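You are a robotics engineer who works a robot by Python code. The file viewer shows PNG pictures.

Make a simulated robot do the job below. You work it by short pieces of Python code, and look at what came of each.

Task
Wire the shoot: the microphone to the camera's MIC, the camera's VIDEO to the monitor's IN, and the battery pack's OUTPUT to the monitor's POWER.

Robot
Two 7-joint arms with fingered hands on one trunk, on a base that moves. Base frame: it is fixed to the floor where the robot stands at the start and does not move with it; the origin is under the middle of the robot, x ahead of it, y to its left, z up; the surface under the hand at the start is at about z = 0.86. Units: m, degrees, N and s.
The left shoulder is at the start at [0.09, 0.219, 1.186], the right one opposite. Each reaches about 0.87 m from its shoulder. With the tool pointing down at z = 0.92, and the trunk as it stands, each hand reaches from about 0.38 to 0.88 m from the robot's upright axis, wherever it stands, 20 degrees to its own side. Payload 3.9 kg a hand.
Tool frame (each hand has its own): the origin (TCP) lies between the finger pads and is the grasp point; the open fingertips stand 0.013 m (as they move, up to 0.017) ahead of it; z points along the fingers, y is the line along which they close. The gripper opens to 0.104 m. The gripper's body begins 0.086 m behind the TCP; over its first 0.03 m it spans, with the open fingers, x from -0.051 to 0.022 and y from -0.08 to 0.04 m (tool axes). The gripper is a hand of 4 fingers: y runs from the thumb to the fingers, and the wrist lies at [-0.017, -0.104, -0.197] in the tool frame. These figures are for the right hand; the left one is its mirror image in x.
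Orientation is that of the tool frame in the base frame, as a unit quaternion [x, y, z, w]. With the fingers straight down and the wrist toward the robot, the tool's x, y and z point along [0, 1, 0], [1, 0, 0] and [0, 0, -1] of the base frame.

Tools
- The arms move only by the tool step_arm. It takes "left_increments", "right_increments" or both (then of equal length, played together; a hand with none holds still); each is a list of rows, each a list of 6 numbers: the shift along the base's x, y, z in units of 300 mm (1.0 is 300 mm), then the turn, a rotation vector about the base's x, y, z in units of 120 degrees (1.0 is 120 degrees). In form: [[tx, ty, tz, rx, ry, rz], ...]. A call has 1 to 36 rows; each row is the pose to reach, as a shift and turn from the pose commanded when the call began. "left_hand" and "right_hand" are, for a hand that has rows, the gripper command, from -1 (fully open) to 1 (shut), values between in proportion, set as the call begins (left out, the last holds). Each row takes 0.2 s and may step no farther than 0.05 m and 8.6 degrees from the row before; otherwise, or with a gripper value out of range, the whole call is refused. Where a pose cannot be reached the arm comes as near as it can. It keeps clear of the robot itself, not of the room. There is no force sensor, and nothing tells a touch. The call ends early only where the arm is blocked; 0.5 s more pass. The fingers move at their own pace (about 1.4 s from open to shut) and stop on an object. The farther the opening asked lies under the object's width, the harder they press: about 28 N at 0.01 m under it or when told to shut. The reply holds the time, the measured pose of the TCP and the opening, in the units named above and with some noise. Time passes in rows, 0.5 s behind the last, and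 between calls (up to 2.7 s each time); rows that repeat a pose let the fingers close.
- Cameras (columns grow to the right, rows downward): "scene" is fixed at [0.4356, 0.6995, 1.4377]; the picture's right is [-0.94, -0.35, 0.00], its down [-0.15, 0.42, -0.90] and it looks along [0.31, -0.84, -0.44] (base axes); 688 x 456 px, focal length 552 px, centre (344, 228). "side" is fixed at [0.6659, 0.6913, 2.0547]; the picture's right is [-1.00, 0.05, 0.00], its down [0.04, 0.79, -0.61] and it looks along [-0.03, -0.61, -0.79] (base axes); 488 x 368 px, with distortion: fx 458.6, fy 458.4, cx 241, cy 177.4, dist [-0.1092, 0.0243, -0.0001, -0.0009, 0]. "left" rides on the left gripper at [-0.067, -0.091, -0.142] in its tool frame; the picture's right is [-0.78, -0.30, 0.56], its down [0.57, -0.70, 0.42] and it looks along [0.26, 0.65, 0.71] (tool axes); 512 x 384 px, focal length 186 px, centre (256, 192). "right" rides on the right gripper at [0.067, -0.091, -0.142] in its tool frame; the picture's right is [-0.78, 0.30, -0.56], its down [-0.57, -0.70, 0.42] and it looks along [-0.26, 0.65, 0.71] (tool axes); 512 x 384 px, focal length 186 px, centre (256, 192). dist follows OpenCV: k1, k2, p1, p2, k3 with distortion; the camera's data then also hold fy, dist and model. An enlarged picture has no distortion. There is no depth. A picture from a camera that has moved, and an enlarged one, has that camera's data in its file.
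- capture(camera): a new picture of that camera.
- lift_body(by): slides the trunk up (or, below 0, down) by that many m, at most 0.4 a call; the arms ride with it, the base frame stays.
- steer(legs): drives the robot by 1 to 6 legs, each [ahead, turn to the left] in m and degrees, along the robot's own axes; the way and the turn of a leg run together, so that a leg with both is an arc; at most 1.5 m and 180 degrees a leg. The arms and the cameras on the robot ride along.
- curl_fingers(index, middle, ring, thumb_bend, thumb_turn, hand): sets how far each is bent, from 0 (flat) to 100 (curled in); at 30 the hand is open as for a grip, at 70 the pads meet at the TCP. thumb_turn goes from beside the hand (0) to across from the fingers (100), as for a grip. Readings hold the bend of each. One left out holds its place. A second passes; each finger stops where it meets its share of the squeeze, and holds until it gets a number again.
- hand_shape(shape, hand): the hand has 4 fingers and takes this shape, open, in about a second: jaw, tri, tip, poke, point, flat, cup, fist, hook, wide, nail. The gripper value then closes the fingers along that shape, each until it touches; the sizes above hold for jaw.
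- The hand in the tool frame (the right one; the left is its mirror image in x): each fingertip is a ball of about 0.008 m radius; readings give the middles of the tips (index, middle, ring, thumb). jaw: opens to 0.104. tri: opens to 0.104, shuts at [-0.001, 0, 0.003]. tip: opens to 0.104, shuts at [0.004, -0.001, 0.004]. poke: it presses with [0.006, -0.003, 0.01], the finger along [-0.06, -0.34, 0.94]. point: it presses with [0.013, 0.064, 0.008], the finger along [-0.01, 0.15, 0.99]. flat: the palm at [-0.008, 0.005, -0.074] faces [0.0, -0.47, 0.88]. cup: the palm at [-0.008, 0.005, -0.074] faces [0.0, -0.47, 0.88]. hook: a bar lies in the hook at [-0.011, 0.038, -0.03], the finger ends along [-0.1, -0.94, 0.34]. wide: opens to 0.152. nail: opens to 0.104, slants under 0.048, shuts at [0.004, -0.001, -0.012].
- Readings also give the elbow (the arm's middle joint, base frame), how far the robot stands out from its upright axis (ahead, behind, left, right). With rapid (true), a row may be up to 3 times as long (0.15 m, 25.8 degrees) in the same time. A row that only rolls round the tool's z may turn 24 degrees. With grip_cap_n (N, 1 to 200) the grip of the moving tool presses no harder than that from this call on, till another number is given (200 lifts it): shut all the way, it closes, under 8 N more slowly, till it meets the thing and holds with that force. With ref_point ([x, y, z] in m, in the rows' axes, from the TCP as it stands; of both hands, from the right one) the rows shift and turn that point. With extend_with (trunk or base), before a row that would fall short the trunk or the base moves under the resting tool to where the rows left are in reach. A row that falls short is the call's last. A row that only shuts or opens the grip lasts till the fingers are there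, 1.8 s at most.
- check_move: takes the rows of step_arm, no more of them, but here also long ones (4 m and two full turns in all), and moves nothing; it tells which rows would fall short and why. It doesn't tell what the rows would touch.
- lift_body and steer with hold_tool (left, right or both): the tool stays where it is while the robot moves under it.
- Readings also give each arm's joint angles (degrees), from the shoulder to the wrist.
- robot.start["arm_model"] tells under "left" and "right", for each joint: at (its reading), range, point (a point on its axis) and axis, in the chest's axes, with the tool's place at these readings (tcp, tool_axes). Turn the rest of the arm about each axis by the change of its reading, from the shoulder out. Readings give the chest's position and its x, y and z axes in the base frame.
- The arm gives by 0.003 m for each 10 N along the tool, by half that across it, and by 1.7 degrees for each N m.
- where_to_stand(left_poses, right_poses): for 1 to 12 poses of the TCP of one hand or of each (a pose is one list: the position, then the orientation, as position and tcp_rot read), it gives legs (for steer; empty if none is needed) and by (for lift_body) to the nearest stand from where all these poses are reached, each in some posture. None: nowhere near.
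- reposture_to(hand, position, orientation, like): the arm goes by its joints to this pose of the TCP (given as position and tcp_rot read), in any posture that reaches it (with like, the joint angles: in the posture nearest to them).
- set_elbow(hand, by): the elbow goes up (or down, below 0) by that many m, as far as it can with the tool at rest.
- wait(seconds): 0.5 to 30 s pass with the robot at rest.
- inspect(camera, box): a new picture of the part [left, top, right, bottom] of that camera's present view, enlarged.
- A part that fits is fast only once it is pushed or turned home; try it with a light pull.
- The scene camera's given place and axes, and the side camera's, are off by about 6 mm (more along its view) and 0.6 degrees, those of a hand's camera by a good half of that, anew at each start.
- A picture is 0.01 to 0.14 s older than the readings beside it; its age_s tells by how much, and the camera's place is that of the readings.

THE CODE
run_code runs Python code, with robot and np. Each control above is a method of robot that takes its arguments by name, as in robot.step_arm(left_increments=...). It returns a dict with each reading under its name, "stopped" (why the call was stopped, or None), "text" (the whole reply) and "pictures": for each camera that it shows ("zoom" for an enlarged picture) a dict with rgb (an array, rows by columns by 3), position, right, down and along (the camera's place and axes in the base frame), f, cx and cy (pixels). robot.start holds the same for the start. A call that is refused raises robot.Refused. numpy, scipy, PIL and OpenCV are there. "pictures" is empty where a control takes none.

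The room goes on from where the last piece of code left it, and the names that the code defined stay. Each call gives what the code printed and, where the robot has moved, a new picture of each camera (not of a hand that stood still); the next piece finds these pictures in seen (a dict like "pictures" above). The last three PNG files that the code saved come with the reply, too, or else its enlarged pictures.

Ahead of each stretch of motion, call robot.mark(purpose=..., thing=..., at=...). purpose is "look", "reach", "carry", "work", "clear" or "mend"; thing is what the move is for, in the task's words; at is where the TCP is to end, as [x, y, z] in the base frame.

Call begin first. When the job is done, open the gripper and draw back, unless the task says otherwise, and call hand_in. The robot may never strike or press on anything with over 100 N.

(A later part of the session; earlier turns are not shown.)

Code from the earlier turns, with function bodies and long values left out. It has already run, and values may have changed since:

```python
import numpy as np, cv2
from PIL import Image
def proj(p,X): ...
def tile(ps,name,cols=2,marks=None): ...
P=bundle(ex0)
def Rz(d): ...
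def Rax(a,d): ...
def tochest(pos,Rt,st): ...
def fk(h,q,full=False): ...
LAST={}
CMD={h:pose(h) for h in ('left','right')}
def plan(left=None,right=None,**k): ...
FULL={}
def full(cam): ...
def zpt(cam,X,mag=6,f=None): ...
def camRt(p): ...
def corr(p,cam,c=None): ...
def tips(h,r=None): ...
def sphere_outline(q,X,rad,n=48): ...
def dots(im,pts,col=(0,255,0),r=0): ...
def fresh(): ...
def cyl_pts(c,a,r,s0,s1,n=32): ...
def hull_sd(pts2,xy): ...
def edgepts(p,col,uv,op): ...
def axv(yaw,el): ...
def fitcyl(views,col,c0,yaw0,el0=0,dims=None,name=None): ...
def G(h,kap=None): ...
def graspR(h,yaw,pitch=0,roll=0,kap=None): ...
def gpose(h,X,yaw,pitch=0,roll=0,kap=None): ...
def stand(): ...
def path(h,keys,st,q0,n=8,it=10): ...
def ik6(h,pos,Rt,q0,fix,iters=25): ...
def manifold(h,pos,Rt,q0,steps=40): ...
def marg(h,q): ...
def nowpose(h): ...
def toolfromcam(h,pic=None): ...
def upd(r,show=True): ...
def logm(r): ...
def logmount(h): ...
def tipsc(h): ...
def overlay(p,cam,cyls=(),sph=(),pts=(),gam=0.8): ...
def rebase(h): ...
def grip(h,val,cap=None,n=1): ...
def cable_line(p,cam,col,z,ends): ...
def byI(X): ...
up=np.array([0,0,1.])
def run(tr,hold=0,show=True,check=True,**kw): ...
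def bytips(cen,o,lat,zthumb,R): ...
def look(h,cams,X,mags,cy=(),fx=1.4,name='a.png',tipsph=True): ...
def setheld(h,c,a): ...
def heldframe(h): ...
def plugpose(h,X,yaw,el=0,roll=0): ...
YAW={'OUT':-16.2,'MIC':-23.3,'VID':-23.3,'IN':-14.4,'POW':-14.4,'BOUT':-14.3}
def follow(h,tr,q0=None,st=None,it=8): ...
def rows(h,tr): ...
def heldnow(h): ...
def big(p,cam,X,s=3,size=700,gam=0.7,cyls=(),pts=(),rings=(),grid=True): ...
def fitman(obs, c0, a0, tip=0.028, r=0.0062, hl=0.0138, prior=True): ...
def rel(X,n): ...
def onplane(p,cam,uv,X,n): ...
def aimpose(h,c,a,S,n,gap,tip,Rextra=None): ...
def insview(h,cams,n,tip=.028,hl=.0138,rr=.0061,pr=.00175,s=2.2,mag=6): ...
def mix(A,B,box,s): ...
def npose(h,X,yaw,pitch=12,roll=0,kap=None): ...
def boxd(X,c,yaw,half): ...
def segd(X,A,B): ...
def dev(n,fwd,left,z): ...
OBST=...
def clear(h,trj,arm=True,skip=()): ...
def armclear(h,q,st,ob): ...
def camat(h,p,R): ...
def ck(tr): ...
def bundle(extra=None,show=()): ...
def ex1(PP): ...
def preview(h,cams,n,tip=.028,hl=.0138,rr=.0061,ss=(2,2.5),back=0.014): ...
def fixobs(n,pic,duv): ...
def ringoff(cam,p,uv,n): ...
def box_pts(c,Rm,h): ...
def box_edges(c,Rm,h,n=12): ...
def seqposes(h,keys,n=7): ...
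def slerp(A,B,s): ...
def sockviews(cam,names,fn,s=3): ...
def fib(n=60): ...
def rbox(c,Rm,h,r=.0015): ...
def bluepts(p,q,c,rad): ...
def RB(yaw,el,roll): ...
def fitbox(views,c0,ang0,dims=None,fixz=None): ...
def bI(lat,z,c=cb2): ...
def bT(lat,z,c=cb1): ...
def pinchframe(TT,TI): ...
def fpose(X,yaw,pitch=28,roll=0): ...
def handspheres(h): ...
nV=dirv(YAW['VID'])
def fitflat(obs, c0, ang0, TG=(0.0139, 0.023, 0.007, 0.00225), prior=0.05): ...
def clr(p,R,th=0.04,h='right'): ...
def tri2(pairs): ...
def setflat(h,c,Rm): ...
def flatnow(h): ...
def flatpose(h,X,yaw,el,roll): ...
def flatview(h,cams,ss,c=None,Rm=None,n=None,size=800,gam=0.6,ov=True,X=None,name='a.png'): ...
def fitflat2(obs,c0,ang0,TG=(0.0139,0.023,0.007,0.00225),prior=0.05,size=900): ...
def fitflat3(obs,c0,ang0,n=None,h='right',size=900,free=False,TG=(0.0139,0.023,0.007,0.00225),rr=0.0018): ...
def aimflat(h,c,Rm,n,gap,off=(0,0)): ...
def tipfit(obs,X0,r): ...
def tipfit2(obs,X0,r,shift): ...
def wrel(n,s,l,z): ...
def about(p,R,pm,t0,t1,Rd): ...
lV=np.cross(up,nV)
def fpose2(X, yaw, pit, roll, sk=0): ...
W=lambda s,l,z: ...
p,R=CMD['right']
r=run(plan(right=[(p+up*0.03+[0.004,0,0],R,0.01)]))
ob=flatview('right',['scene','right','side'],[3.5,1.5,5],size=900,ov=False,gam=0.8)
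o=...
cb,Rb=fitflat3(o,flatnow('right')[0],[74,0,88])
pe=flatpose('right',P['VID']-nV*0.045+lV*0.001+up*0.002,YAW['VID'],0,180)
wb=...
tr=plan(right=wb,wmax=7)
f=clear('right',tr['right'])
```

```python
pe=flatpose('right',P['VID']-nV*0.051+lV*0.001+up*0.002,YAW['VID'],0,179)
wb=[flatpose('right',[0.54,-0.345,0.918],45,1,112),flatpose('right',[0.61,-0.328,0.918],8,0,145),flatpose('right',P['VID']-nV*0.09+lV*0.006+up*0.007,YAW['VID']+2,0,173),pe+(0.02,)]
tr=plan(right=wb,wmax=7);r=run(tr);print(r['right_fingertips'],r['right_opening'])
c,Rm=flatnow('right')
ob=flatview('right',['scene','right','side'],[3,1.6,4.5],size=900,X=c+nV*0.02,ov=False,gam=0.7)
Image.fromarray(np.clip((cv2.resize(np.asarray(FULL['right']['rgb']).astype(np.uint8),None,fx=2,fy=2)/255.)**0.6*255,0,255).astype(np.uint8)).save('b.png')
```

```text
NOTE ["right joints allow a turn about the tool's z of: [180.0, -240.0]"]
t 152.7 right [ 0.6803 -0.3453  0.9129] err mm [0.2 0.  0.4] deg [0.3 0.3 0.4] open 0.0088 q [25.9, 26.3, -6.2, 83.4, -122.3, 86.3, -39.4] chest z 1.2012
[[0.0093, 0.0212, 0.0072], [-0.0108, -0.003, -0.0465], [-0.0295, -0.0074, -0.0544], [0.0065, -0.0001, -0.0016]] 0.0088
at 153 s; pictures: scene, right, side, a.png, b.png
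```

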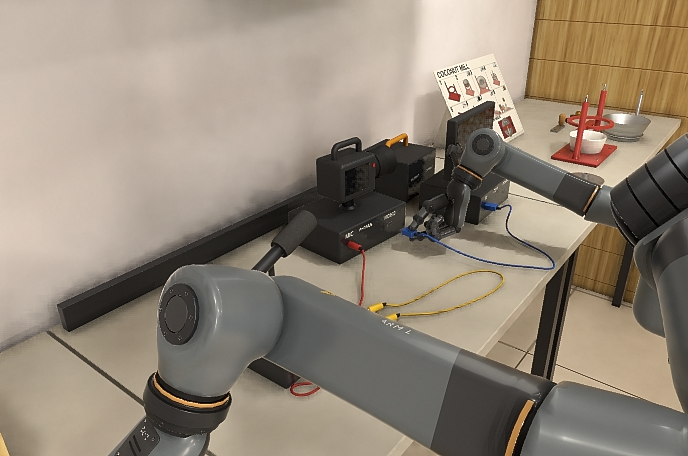

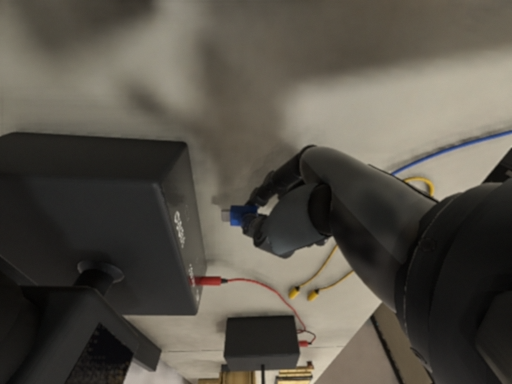

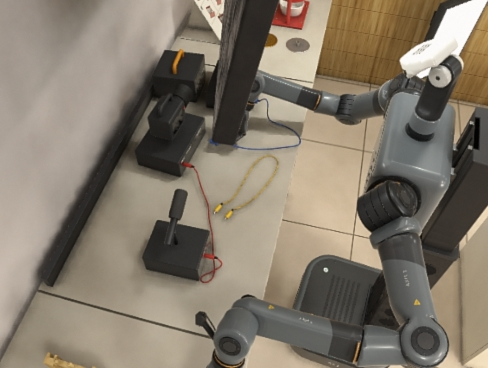

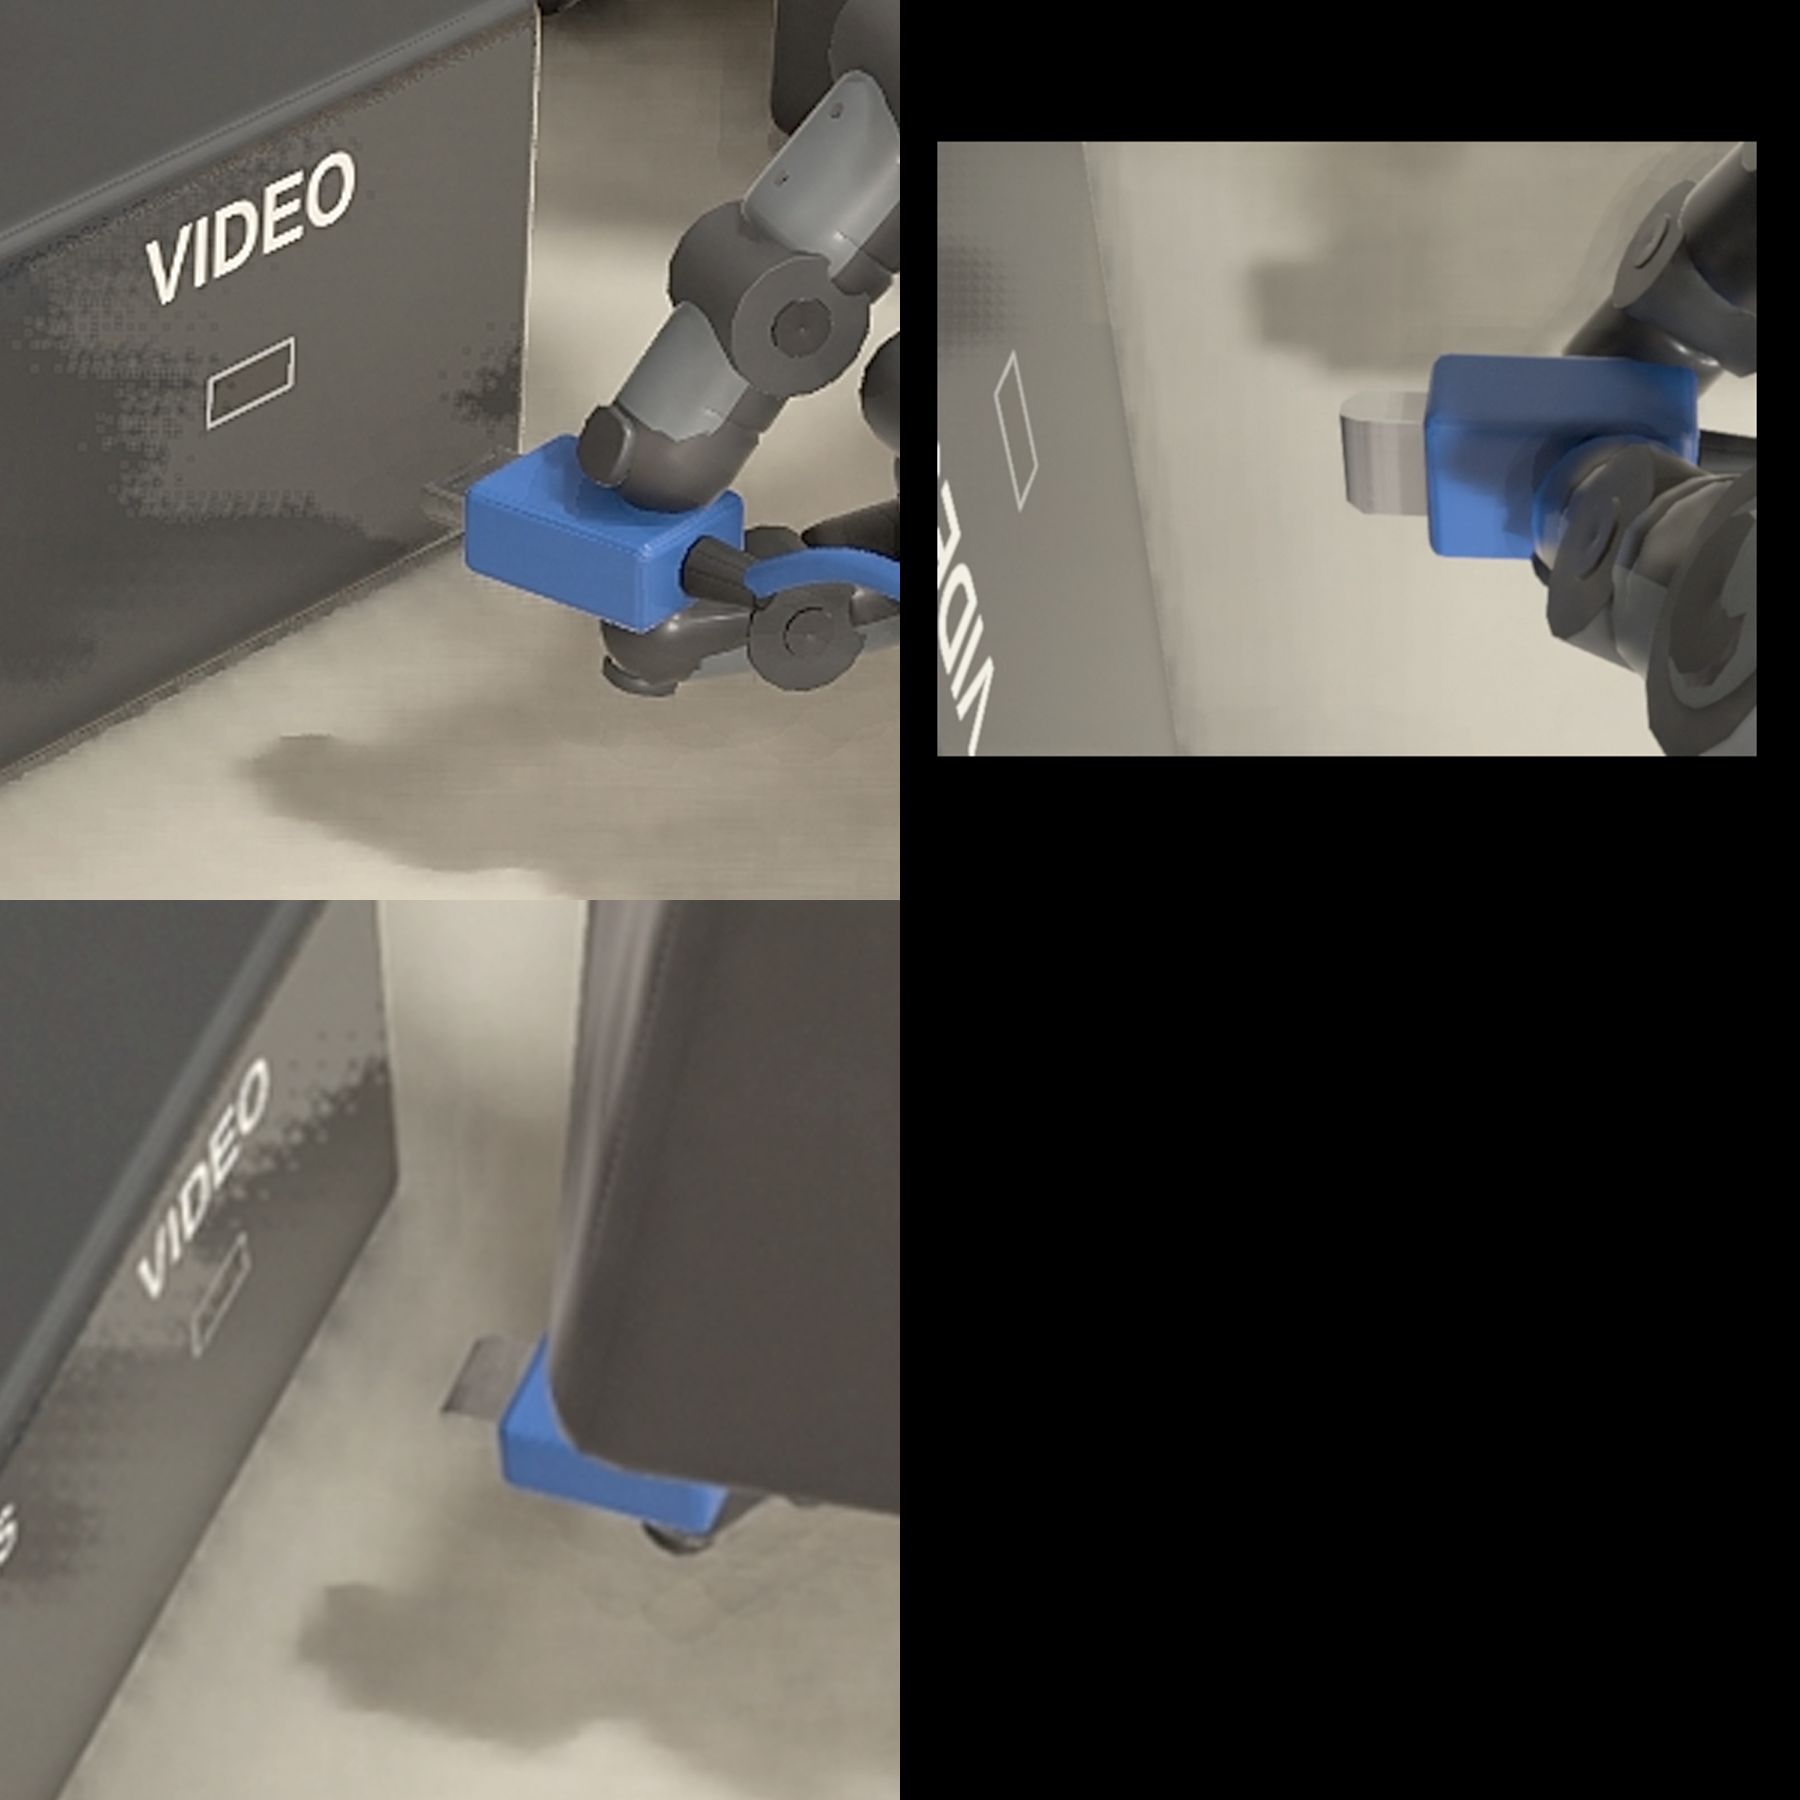

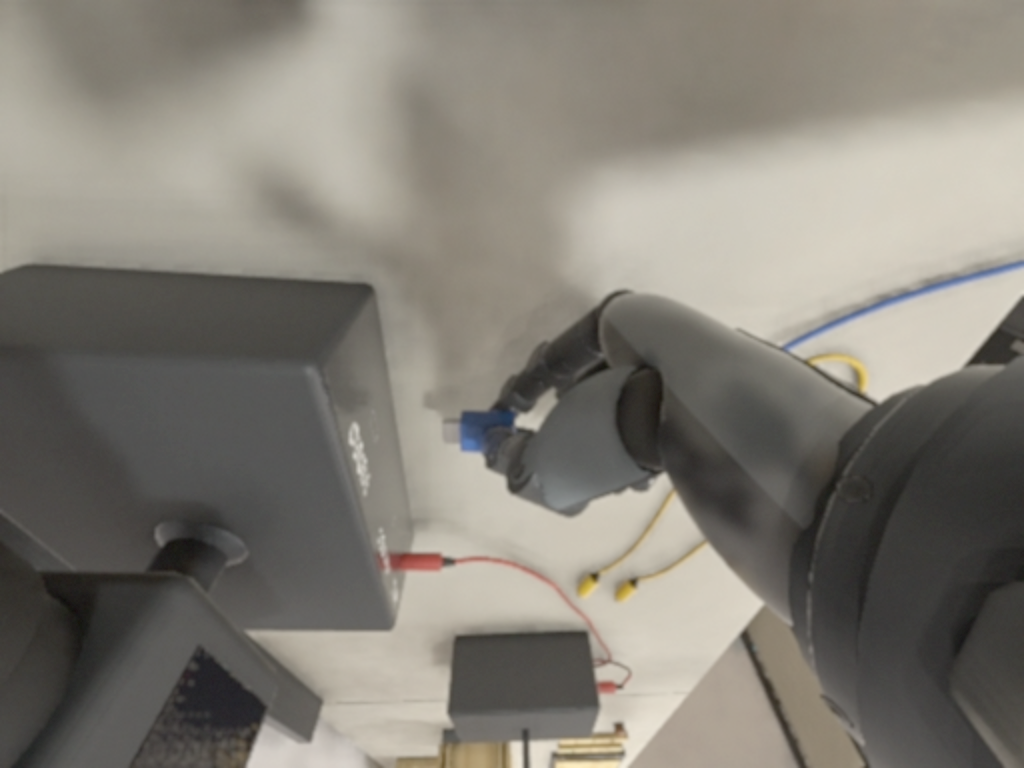

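```python
o=[ob[0]+({'sock':[(208,428),(210,381),(294,338),(293,386)],'edge':[(466,510),(466,550),(490,578),(560,606),(625,630),(675,618),(742,520),(500,472),(550,443)],
   'lines':[((0,-10.1,-5.2),0,[(485,496),(635,548)])]},),
   ob[1]+({'sock':[(1013,353),(1037,466),(1020,510),(995,395)],'edge':[(1460,355),(1560,356),(1670,362),(1697,400),(1428,400),(1428,520),(1460,556),(1520,558)],'tongue':[(1341,430),(1345,485),(1390,392),(1395,514)],
   'lines':[((0,10.1,-5.2),0,[(1450,425),(1560,428)])]},),
   ob[2]+({'sock':[(195,1356),(197,1322),(245,1237),(247,1268)],'edge':[(502,1450),(540,1345),(515,1392),(530,1490),(610,1513),(690,1534)]},)]
c1,R1=fitflat3(o,c,[YAW['VID'],0,179],'VID')
c1b,R1b=fitflat3(o[:2],c,[YAW['VID'],0,179],'VID')
p,R=toolfromcam('right');C,rad=handspheres('right');Xs=p+C@R.T
pz=zpt('scene',Xs[0],5)
tile([cv2.resize(overlay(pz,'scene',sph=[(Xs[j],rad[j]) for j in (0,1,20)],gam=0.55),None,fx=2,fy=2,interpolation=cv2.INTER_CUBIC)],'a.png',1)
print(LAST['right_elbow'] if 'right_elbow' in LAST else [k for k in LAST if 'elbow' in k])
```

```text
[ 0.6885 -0.3486  0.8983] [-22.8  -0.1 178.2] camshift [-2.8  1.8 -0.4] dims [ 0.   -0.    0.01] 
res [-0.19 -0.27 -0.05  0.08 -0.02  0.37 -0.21 -0.01  0.   -0.16 -0.13 -0.25
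 -0.56 -0.17  0.12 -0.08  0.06  0.07  0.12 -0.11 -0.09 -0.18 -0.16 -0.04
 -0.07  0.05  0.01  0.13  0.07 -0.02  0.24  0.34  0.09  0.25  0.17 -0.03
 -0.48 -0.08  0.08 -0.04 -0.28  0.18 -0.04  0.05 -0.02  0.06]
sd [0.1  0.15 0.12 0.54 0.55 0.87]
tip rel [-33.5   2.1  -0.9]
[ 0.6884 -0.3486  0.8983] [-22.6  -0.2 178.1] camshift [-3.   1.6 -0.1] dims [ 0. -0.  0.] 
res [-0.05 -0.12 -0.    0.16  0.09  0.32 -0.35  0.07  0.05 -0.16 -0.13 -0.23
 -0.5  -0.14  0.14 -0.08  0.09  0.09  0.17 -0.08 -0.07 -0.16 -0.12 -0.02
 -0.07  0.02 -0.    0.12  0.07 -0.08  0.08 -0.04 -0.3   0.16 -0.01  0.02
 -0.03  0.04]
sd [0.13 0.19 0.13 0.65 0.62 0.92]
tip rel [-33.6   2.1  -0.9]
[0.2275, -0.396, 0.9804]
at 153 s; pictures: a.png
```

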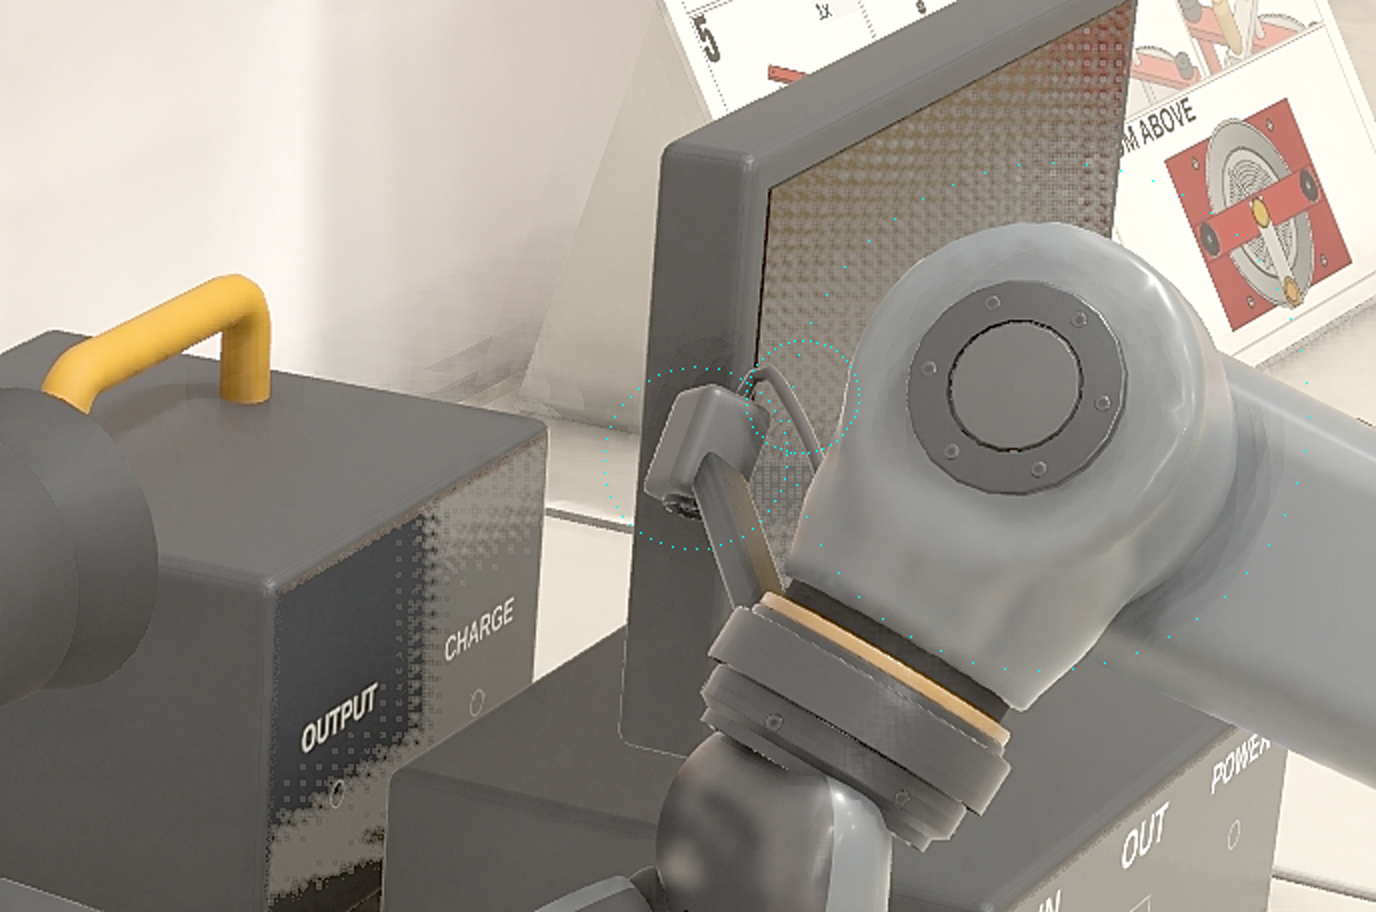

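```python
c1,R1=c1,RB(-22.7,-0.1,178.2)
pz,cE,RE=aimflat('right',c1,R1,'VID',0.003)
Rb_=Rax(nV,-1.0);pz=(cE+Rb_@(pz[0]-cE),Rb_@pz[1]);RE=Rb_@RE
def wristclear(h,trj):
    f=follow(h,trj);st=stand();out=[]
    for (q,e,m) in f:
        _,_,pts,axs=fk(h,q,True);W_=Rz(st[2]);pts=pts@W_.T+[st[0],st[1],1.1718+st[3]];axs=axs@W_.T
        X=pts[5]+np.array([-0.07,-0.03,0,0.03,0.07])[:,None]*axs[5]
        out.append({k:np.round(o_(X)-0.045,3) for k,o_ in OBST.items() if (o_(X)-0.045).min()<0.05})
    return out,pts,axs
trj=[pz,(pz[0]+nV*0.012,pz[1])]
o_,pts,axs=wristclear('right',trj);print(o_,pts[5],axs[5]);print(clr(*trj[1]))
```

```text
[{'screen': array([0.011, 0.022, 0.039, 0.06 , 0.091])}, {'screen': array([-0.001,  0.01 ,  0.029,  0.051,  0.084])}] [ 0.5921 -0.4491  1.0765] [0.1004 0.8751 0.4735]
{'cambox': [(0.01, 6), (0.012, 5), (0.013, 4)], 'screen': [(0.007, 0), (0.017, 1), (0.022, 20)], 'table': [(0.011, 3), (0.013, 2), (0.017, 4)]}
at 153 s; pictures: none, as the robot has not moved
```

```python
def wristpts(h,q,st=None):
    st=st or stand();_,_,pts,axs=fk(h,q,True);W_=Rz(st[2]);pts=pts@W_.T+[st[0],st[1],1.1718+st[3]];axs=axs@W_.T
    a=axs[5];e1=np.cross(a,up);e1/=np.linalg.norm(e1);e2=np.cross(a,e1);th=np.linspace(0,2*np.pi,24,endpoint=False)
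    X=np.concatenate([pts[5]+a*s+0.042*(np.cos(th)[:,None]*e1+np.sin(th)[:,None]*e2) for s in (-0.09,-0.06,-0.03,0,0.04)])
    return X,pts,a
qn=np.array(LAST['right_joint angles'],float)
X,pts,a=wristpts('right',qn);print('now',OBST['screen'](X).min(),pts[3])
M=manifold('right',*tochest(*trj[1],stand()),qn,steps=14)
for q in M[::2]:
    X,pts,a=wristpts('right',q);print(q.round(),'elbow',pts[3].round(3),'axis',a.round(2),'screen',OBST['screen'](X).min().round(3),'marg',round(marg('right',q)))
X,pts,a=wristpts('right',qn);ims=[]
for cam,mag,s in (('scene',4,1.4),('side',5,1.8)):
    full(cam);pz_=zpt(cam,pts[5]-nV*0.03,mag);im=cv2.resize(np.clip((np.asarray(pz_['rgb'])/255.)**0.6*255,0,255).astype(np.uint8),None,fx=s,fy=s,interpolation=cv2.INTER_CUBIC);dots(im,(proj(corr(pz_,cam),X)+.5)*s-.5,r=1);ims.append(im)
tile(ims,'a.png')
```

```text
now 0.0353498529240551 [ 0.2301 -0.3965  0.9825]
[  45.  -22.   55.   84. -187.  104.  -79.] elbow [ 0.353 -0.205  1.009] axis [0.64 0.51 0.57] screen 0.033 marg -23
[  40.  -17.   46.   82. -179.  103.  -73.] elbow [ 0.338 -0.227  0.993] axis [0.57 0.59 0.57] screen 0.03 marg -15
[  37.  -11.   37.   80. -170.  102.  -67.] elbow [ 0.323 -0.252  0.981] axis [0.49 0.66 0.57] screen 0.026 marg -6
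[  34.   -4.   28.   78. -160.  100.  -61.] elbow [ 0.308 -0.28   0.974] axis [0.41 0.72 0.56] screen 0.024 marg 4
[  32.    3.   20.   76. -151.   97.  -56.] elbow [ 0.295 -0.309  0.972] axis [0.33 0.77 0.54] screen 0.019 marg 13
[  31.   10.   11.   75. -141.   93.  -51.] elbow [ 0.282 -0.339  0.975] axis [0.26 0.81 0.52] screen 0.013 marg 22
[  31.   17.    3.   74. -132.   89.  -47.] elbow [ 0.271 -0.368  0.984] axis [0.19 0.84 0.5 ] screen 0.008 marg 26
[  32.   25.   -6.   72. -123.   84.  -43.] elbow [ 0.262 -0.396  0.998] axis [0.13 0.86 0.49] screen 0.003 marg 31
[  34.   32.  -15.   72. -114.   78.  -40.] elbow [ 0.256 -0.421  1.017] axis [0.09 0.88 0.47] screen -0.001 marg 37
[  37.   38.  -24.   71. -105.   73.  -38.] elbow [ 0.252 -0.443  1.039] axis [0.06 0.89 0.46] screen -0.003 marg 42
[ 41.  44. -34.  71. -96.  67. -37.] elbow [ 0.25  -0.461  1.063] axis [0.04 0.89 0.45] screen -0.005 marg 48
[ 45.  49. -45.  72. -88.  61. -37.] elbow [ 0.251 -0.475  1.088] axis [0.04 0.89 0.45] screen -0.005 marg 54
[ 50.  53. -55.  72. -79.  56. -38.] elbow [ 0.254 -0.485  1.114] axis [0.05 0.89 0.45] screen -0.004 marg 59
[ 56.  56. -66.  73. -71.  51. -39.] elbow [ 0.258 -0.492  1.139] axis [0.07 0.88 0.46] screen -0.002 marg 64
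[ 62.  59. -77.  74. -62.  46. -42.] elbow [ 0.263 -0.495  1.162] axis [0.11 0.87 0.48] screen 0.001 marg 69
at 153 s; pictures: a.png
```

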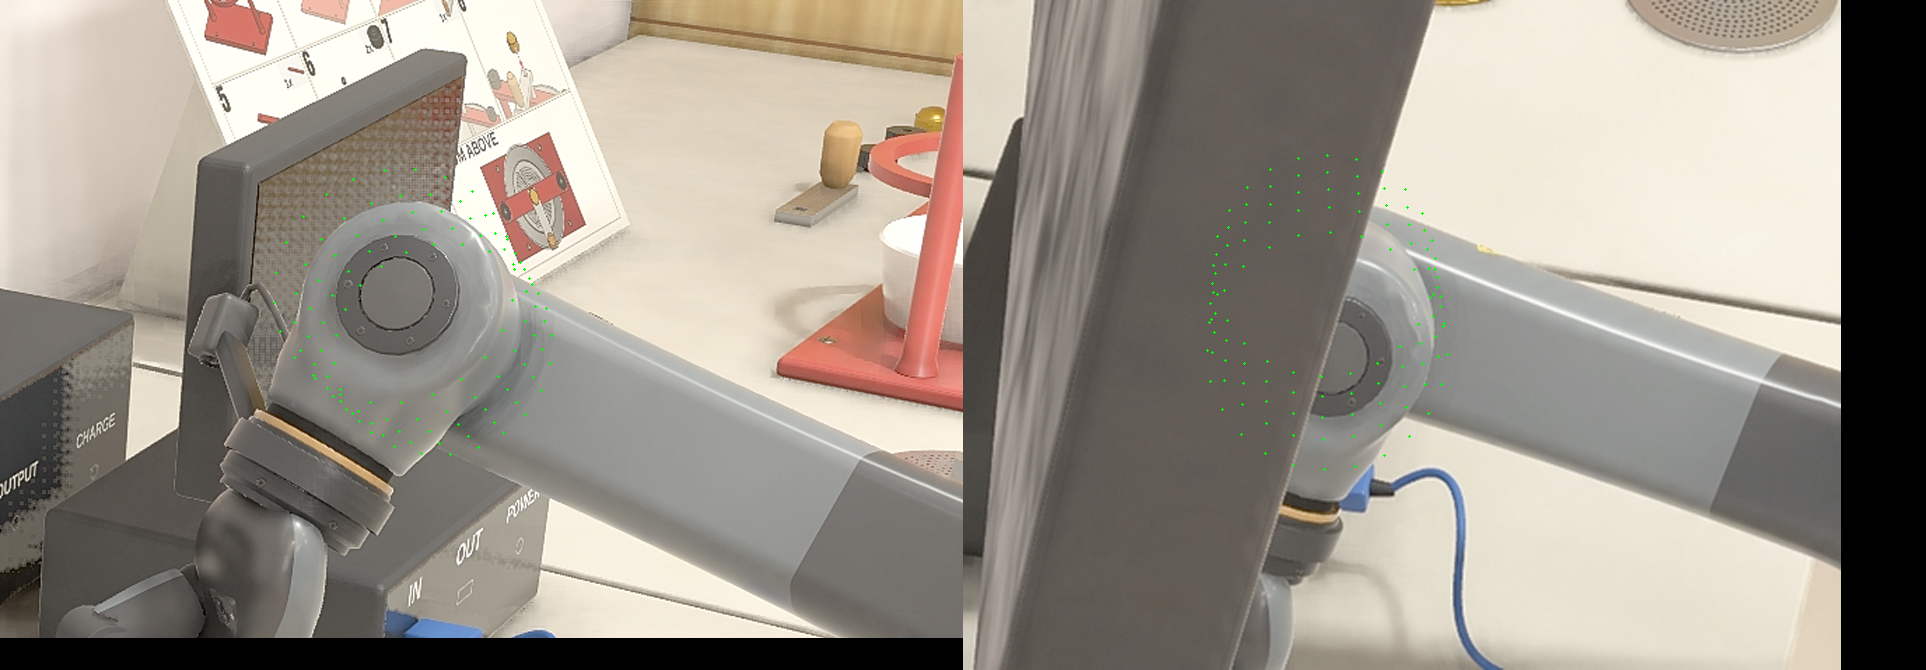

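```python
r=run(plan(right=[pz],vmax=0.01))
ob=flatview('right',['scene','right','side'],[4.5,1.6,6],c=cE,Rm=RE,size=900,X=cE+nV*0.01,ov=False,gam=0.7)
```

```text
NOTE ["right joints allow a turn about the tool's z of: [190.0, -250.0]"]
t 154.4 right [ 0.708  -0.3588  0.9126] err mm [ 0.6  0.2 -0.8] deg [0.2 0.5 0. ] open 0.0088 q [30.8, 25.5, -6.4, 75.3, -122.1, 84.6, -41.7] chest z 1.2012
at 154 s; pictures: scene, right, side, a.png
```

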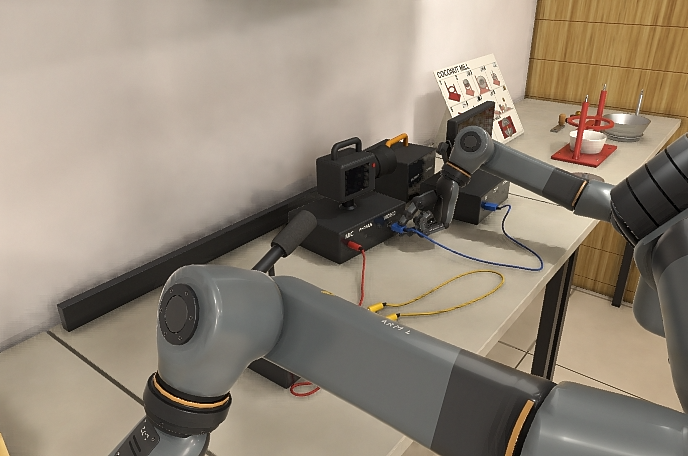

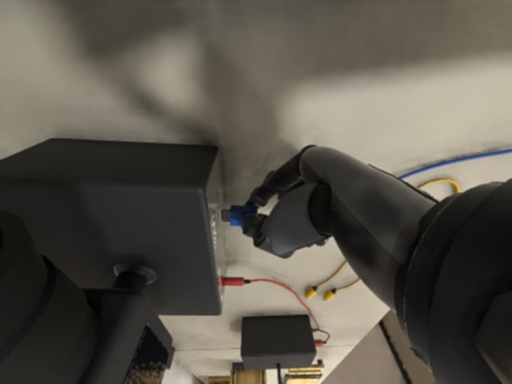

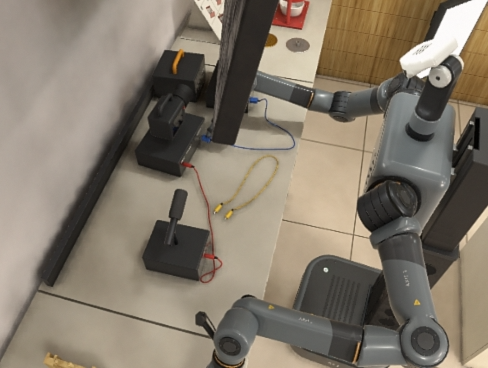

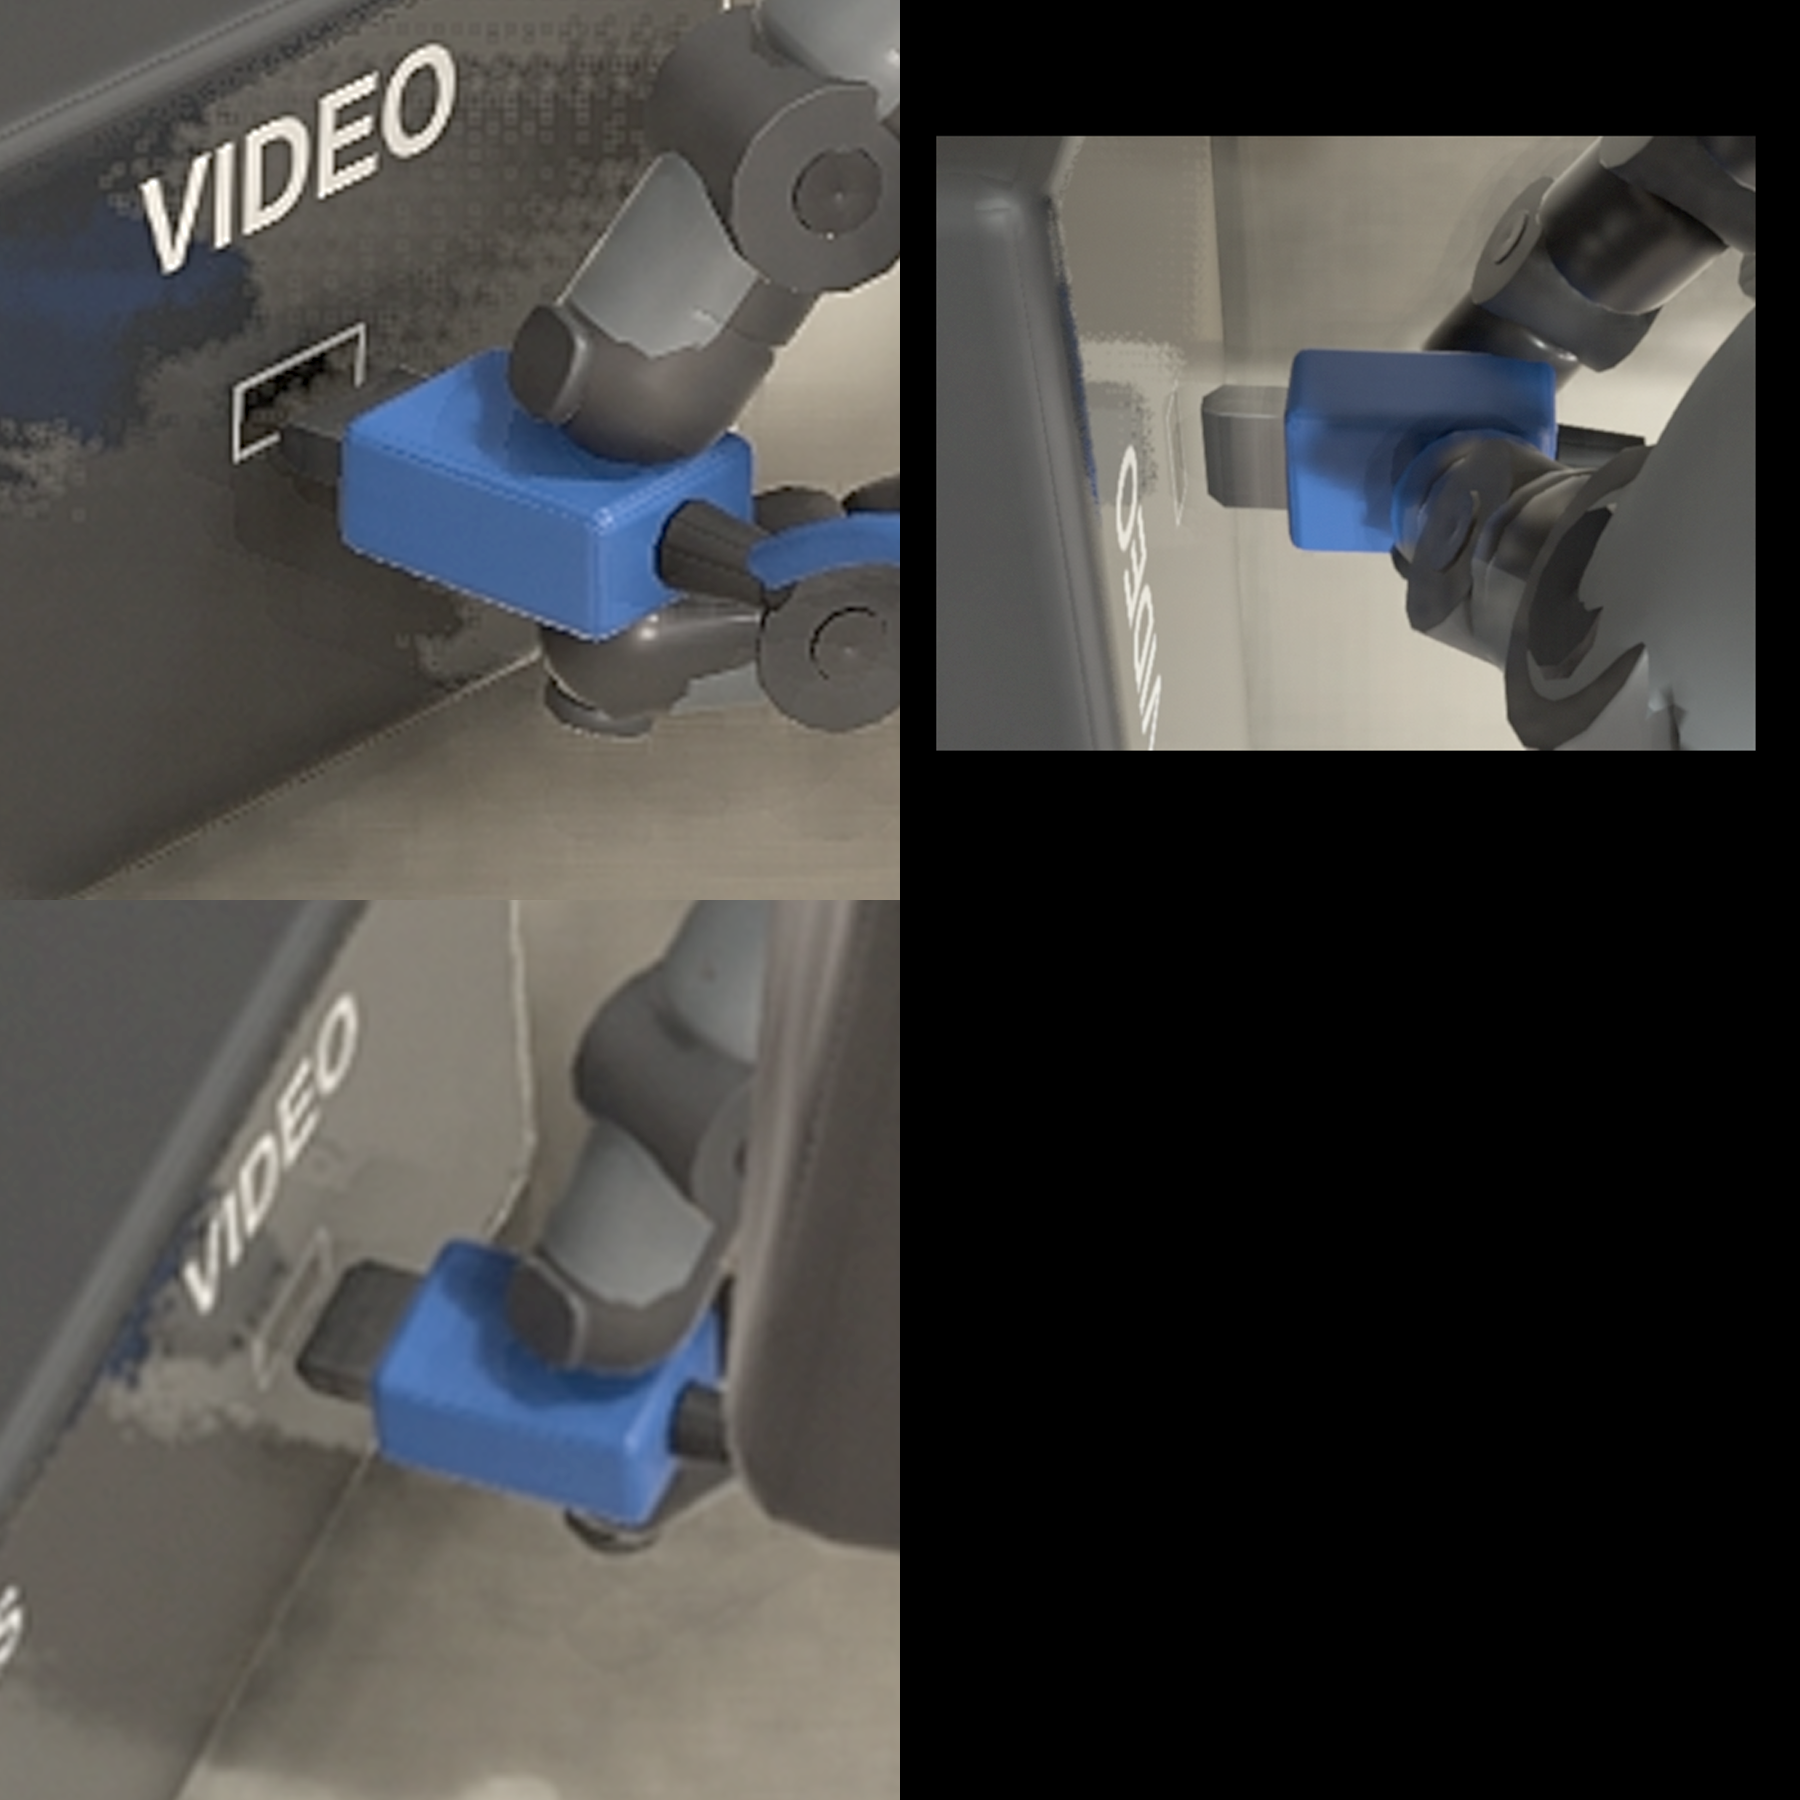

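```python
o=[ob[0]+({'edge':[(342,460),(340,520),(375,560),(480,601),(575,636),(640,620),(751,470),(390,400),(470,360)],
   'lines':[((0,-10.1,-5.2),0,[(370,440),(585,516)])]},),
   ob[1]+({'sock':[(1177,378),(1186,485),(1178,525),(1168,412)],'edge':[(1320,350),(1420,351),(1530,358),(1556,400),(1287,400),(1289,515),(1320,551),(1380,553)],'tongue':[(1202,425),(1206,480),(1250,386),(1255,508)],
   'lines':[((0,10.1,-5.2),0,[(1310,420),(1420,423)])]},),
   ob[2]+({'edge':[(376,1420),(430,1270),(398,1330),(410,1466),(520,1497),(620,1523),(660,1490),(480,1242)]},)]
c1,R1=fitflat3(o,cE,[YAW['VID'],0,179],'VID')
```

```text
[ 0.7159 -0.3624  0.8986] [-23.1  -0.3 178.5] camshift [-1.9  1.1 -1.1] dims [ 0.01 -0.    0.01] 
res [-0.27 -0.15  0.11  0.18  0.08  0.31  0.01  0.23 -0.03 -0.11 -0.33 -0.09
  0.17 -0.17  0.1   0.13  0.12  0.02  0.04 -0.17 -0.12  0.06 -0.09  0.02
  0.06  0.09  0.04 -0.07  0.22  0.19  0.03  0.12 -0.   -0.12 -0.07  0.
 -0.   -0.01 -0.19  0.11 -0.11  0.06 -0.    0.09]
sd [0.09 0.14 0.12 0.5  0.53 0.83]
tip rel [-2.9  0.1 -0.7]
at 154 s; pictures: none, as the robot has not moved
```

```python
p,R=CMD['right'];pV0=p+up*0.0006
robot.mark(purpose='work',thing='blue video plug into the camera VIDEO',at=[float(x) for x in pV0+nV*0.016])
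r=run({'right':[(pV0+nV*d*1e-3,R) for d in (1.5,3.5,5.5,7.5,9,10.5)]});print(r['right_fingertips'],r['right_opening'])
XV=wrel('VID',-16,0,0)
ob=flatview('right',['scene','right','side'],[4.5,1.6,6],c=cE,Rm=RE,size=900,X=XV,ov=False,gam=0.7)
```

```text
NOTE ["right joints allow a turn about the tool's z of: [190.0, -250.0]"]
t 156.1 right [ 0.7135 -0.3633  0.9137] err mm [-3.6 -0.1 -0.3] deg [0.2 0.5 0. ] open 0.0082 q [32.6, 25.3, -6.5, 72.6, -122.0, 84.3, -42.4] chest z 1.2015
[[0.0092, 0.0231, 0.0069], [-0.0108, -0.003, -0.0465], [-0.0295, -0.0074, -0.0544], [0.0049, 0.0019, -0.0022]] 0.0082
at 156 s; pictures: scene, right, side, a.png
```

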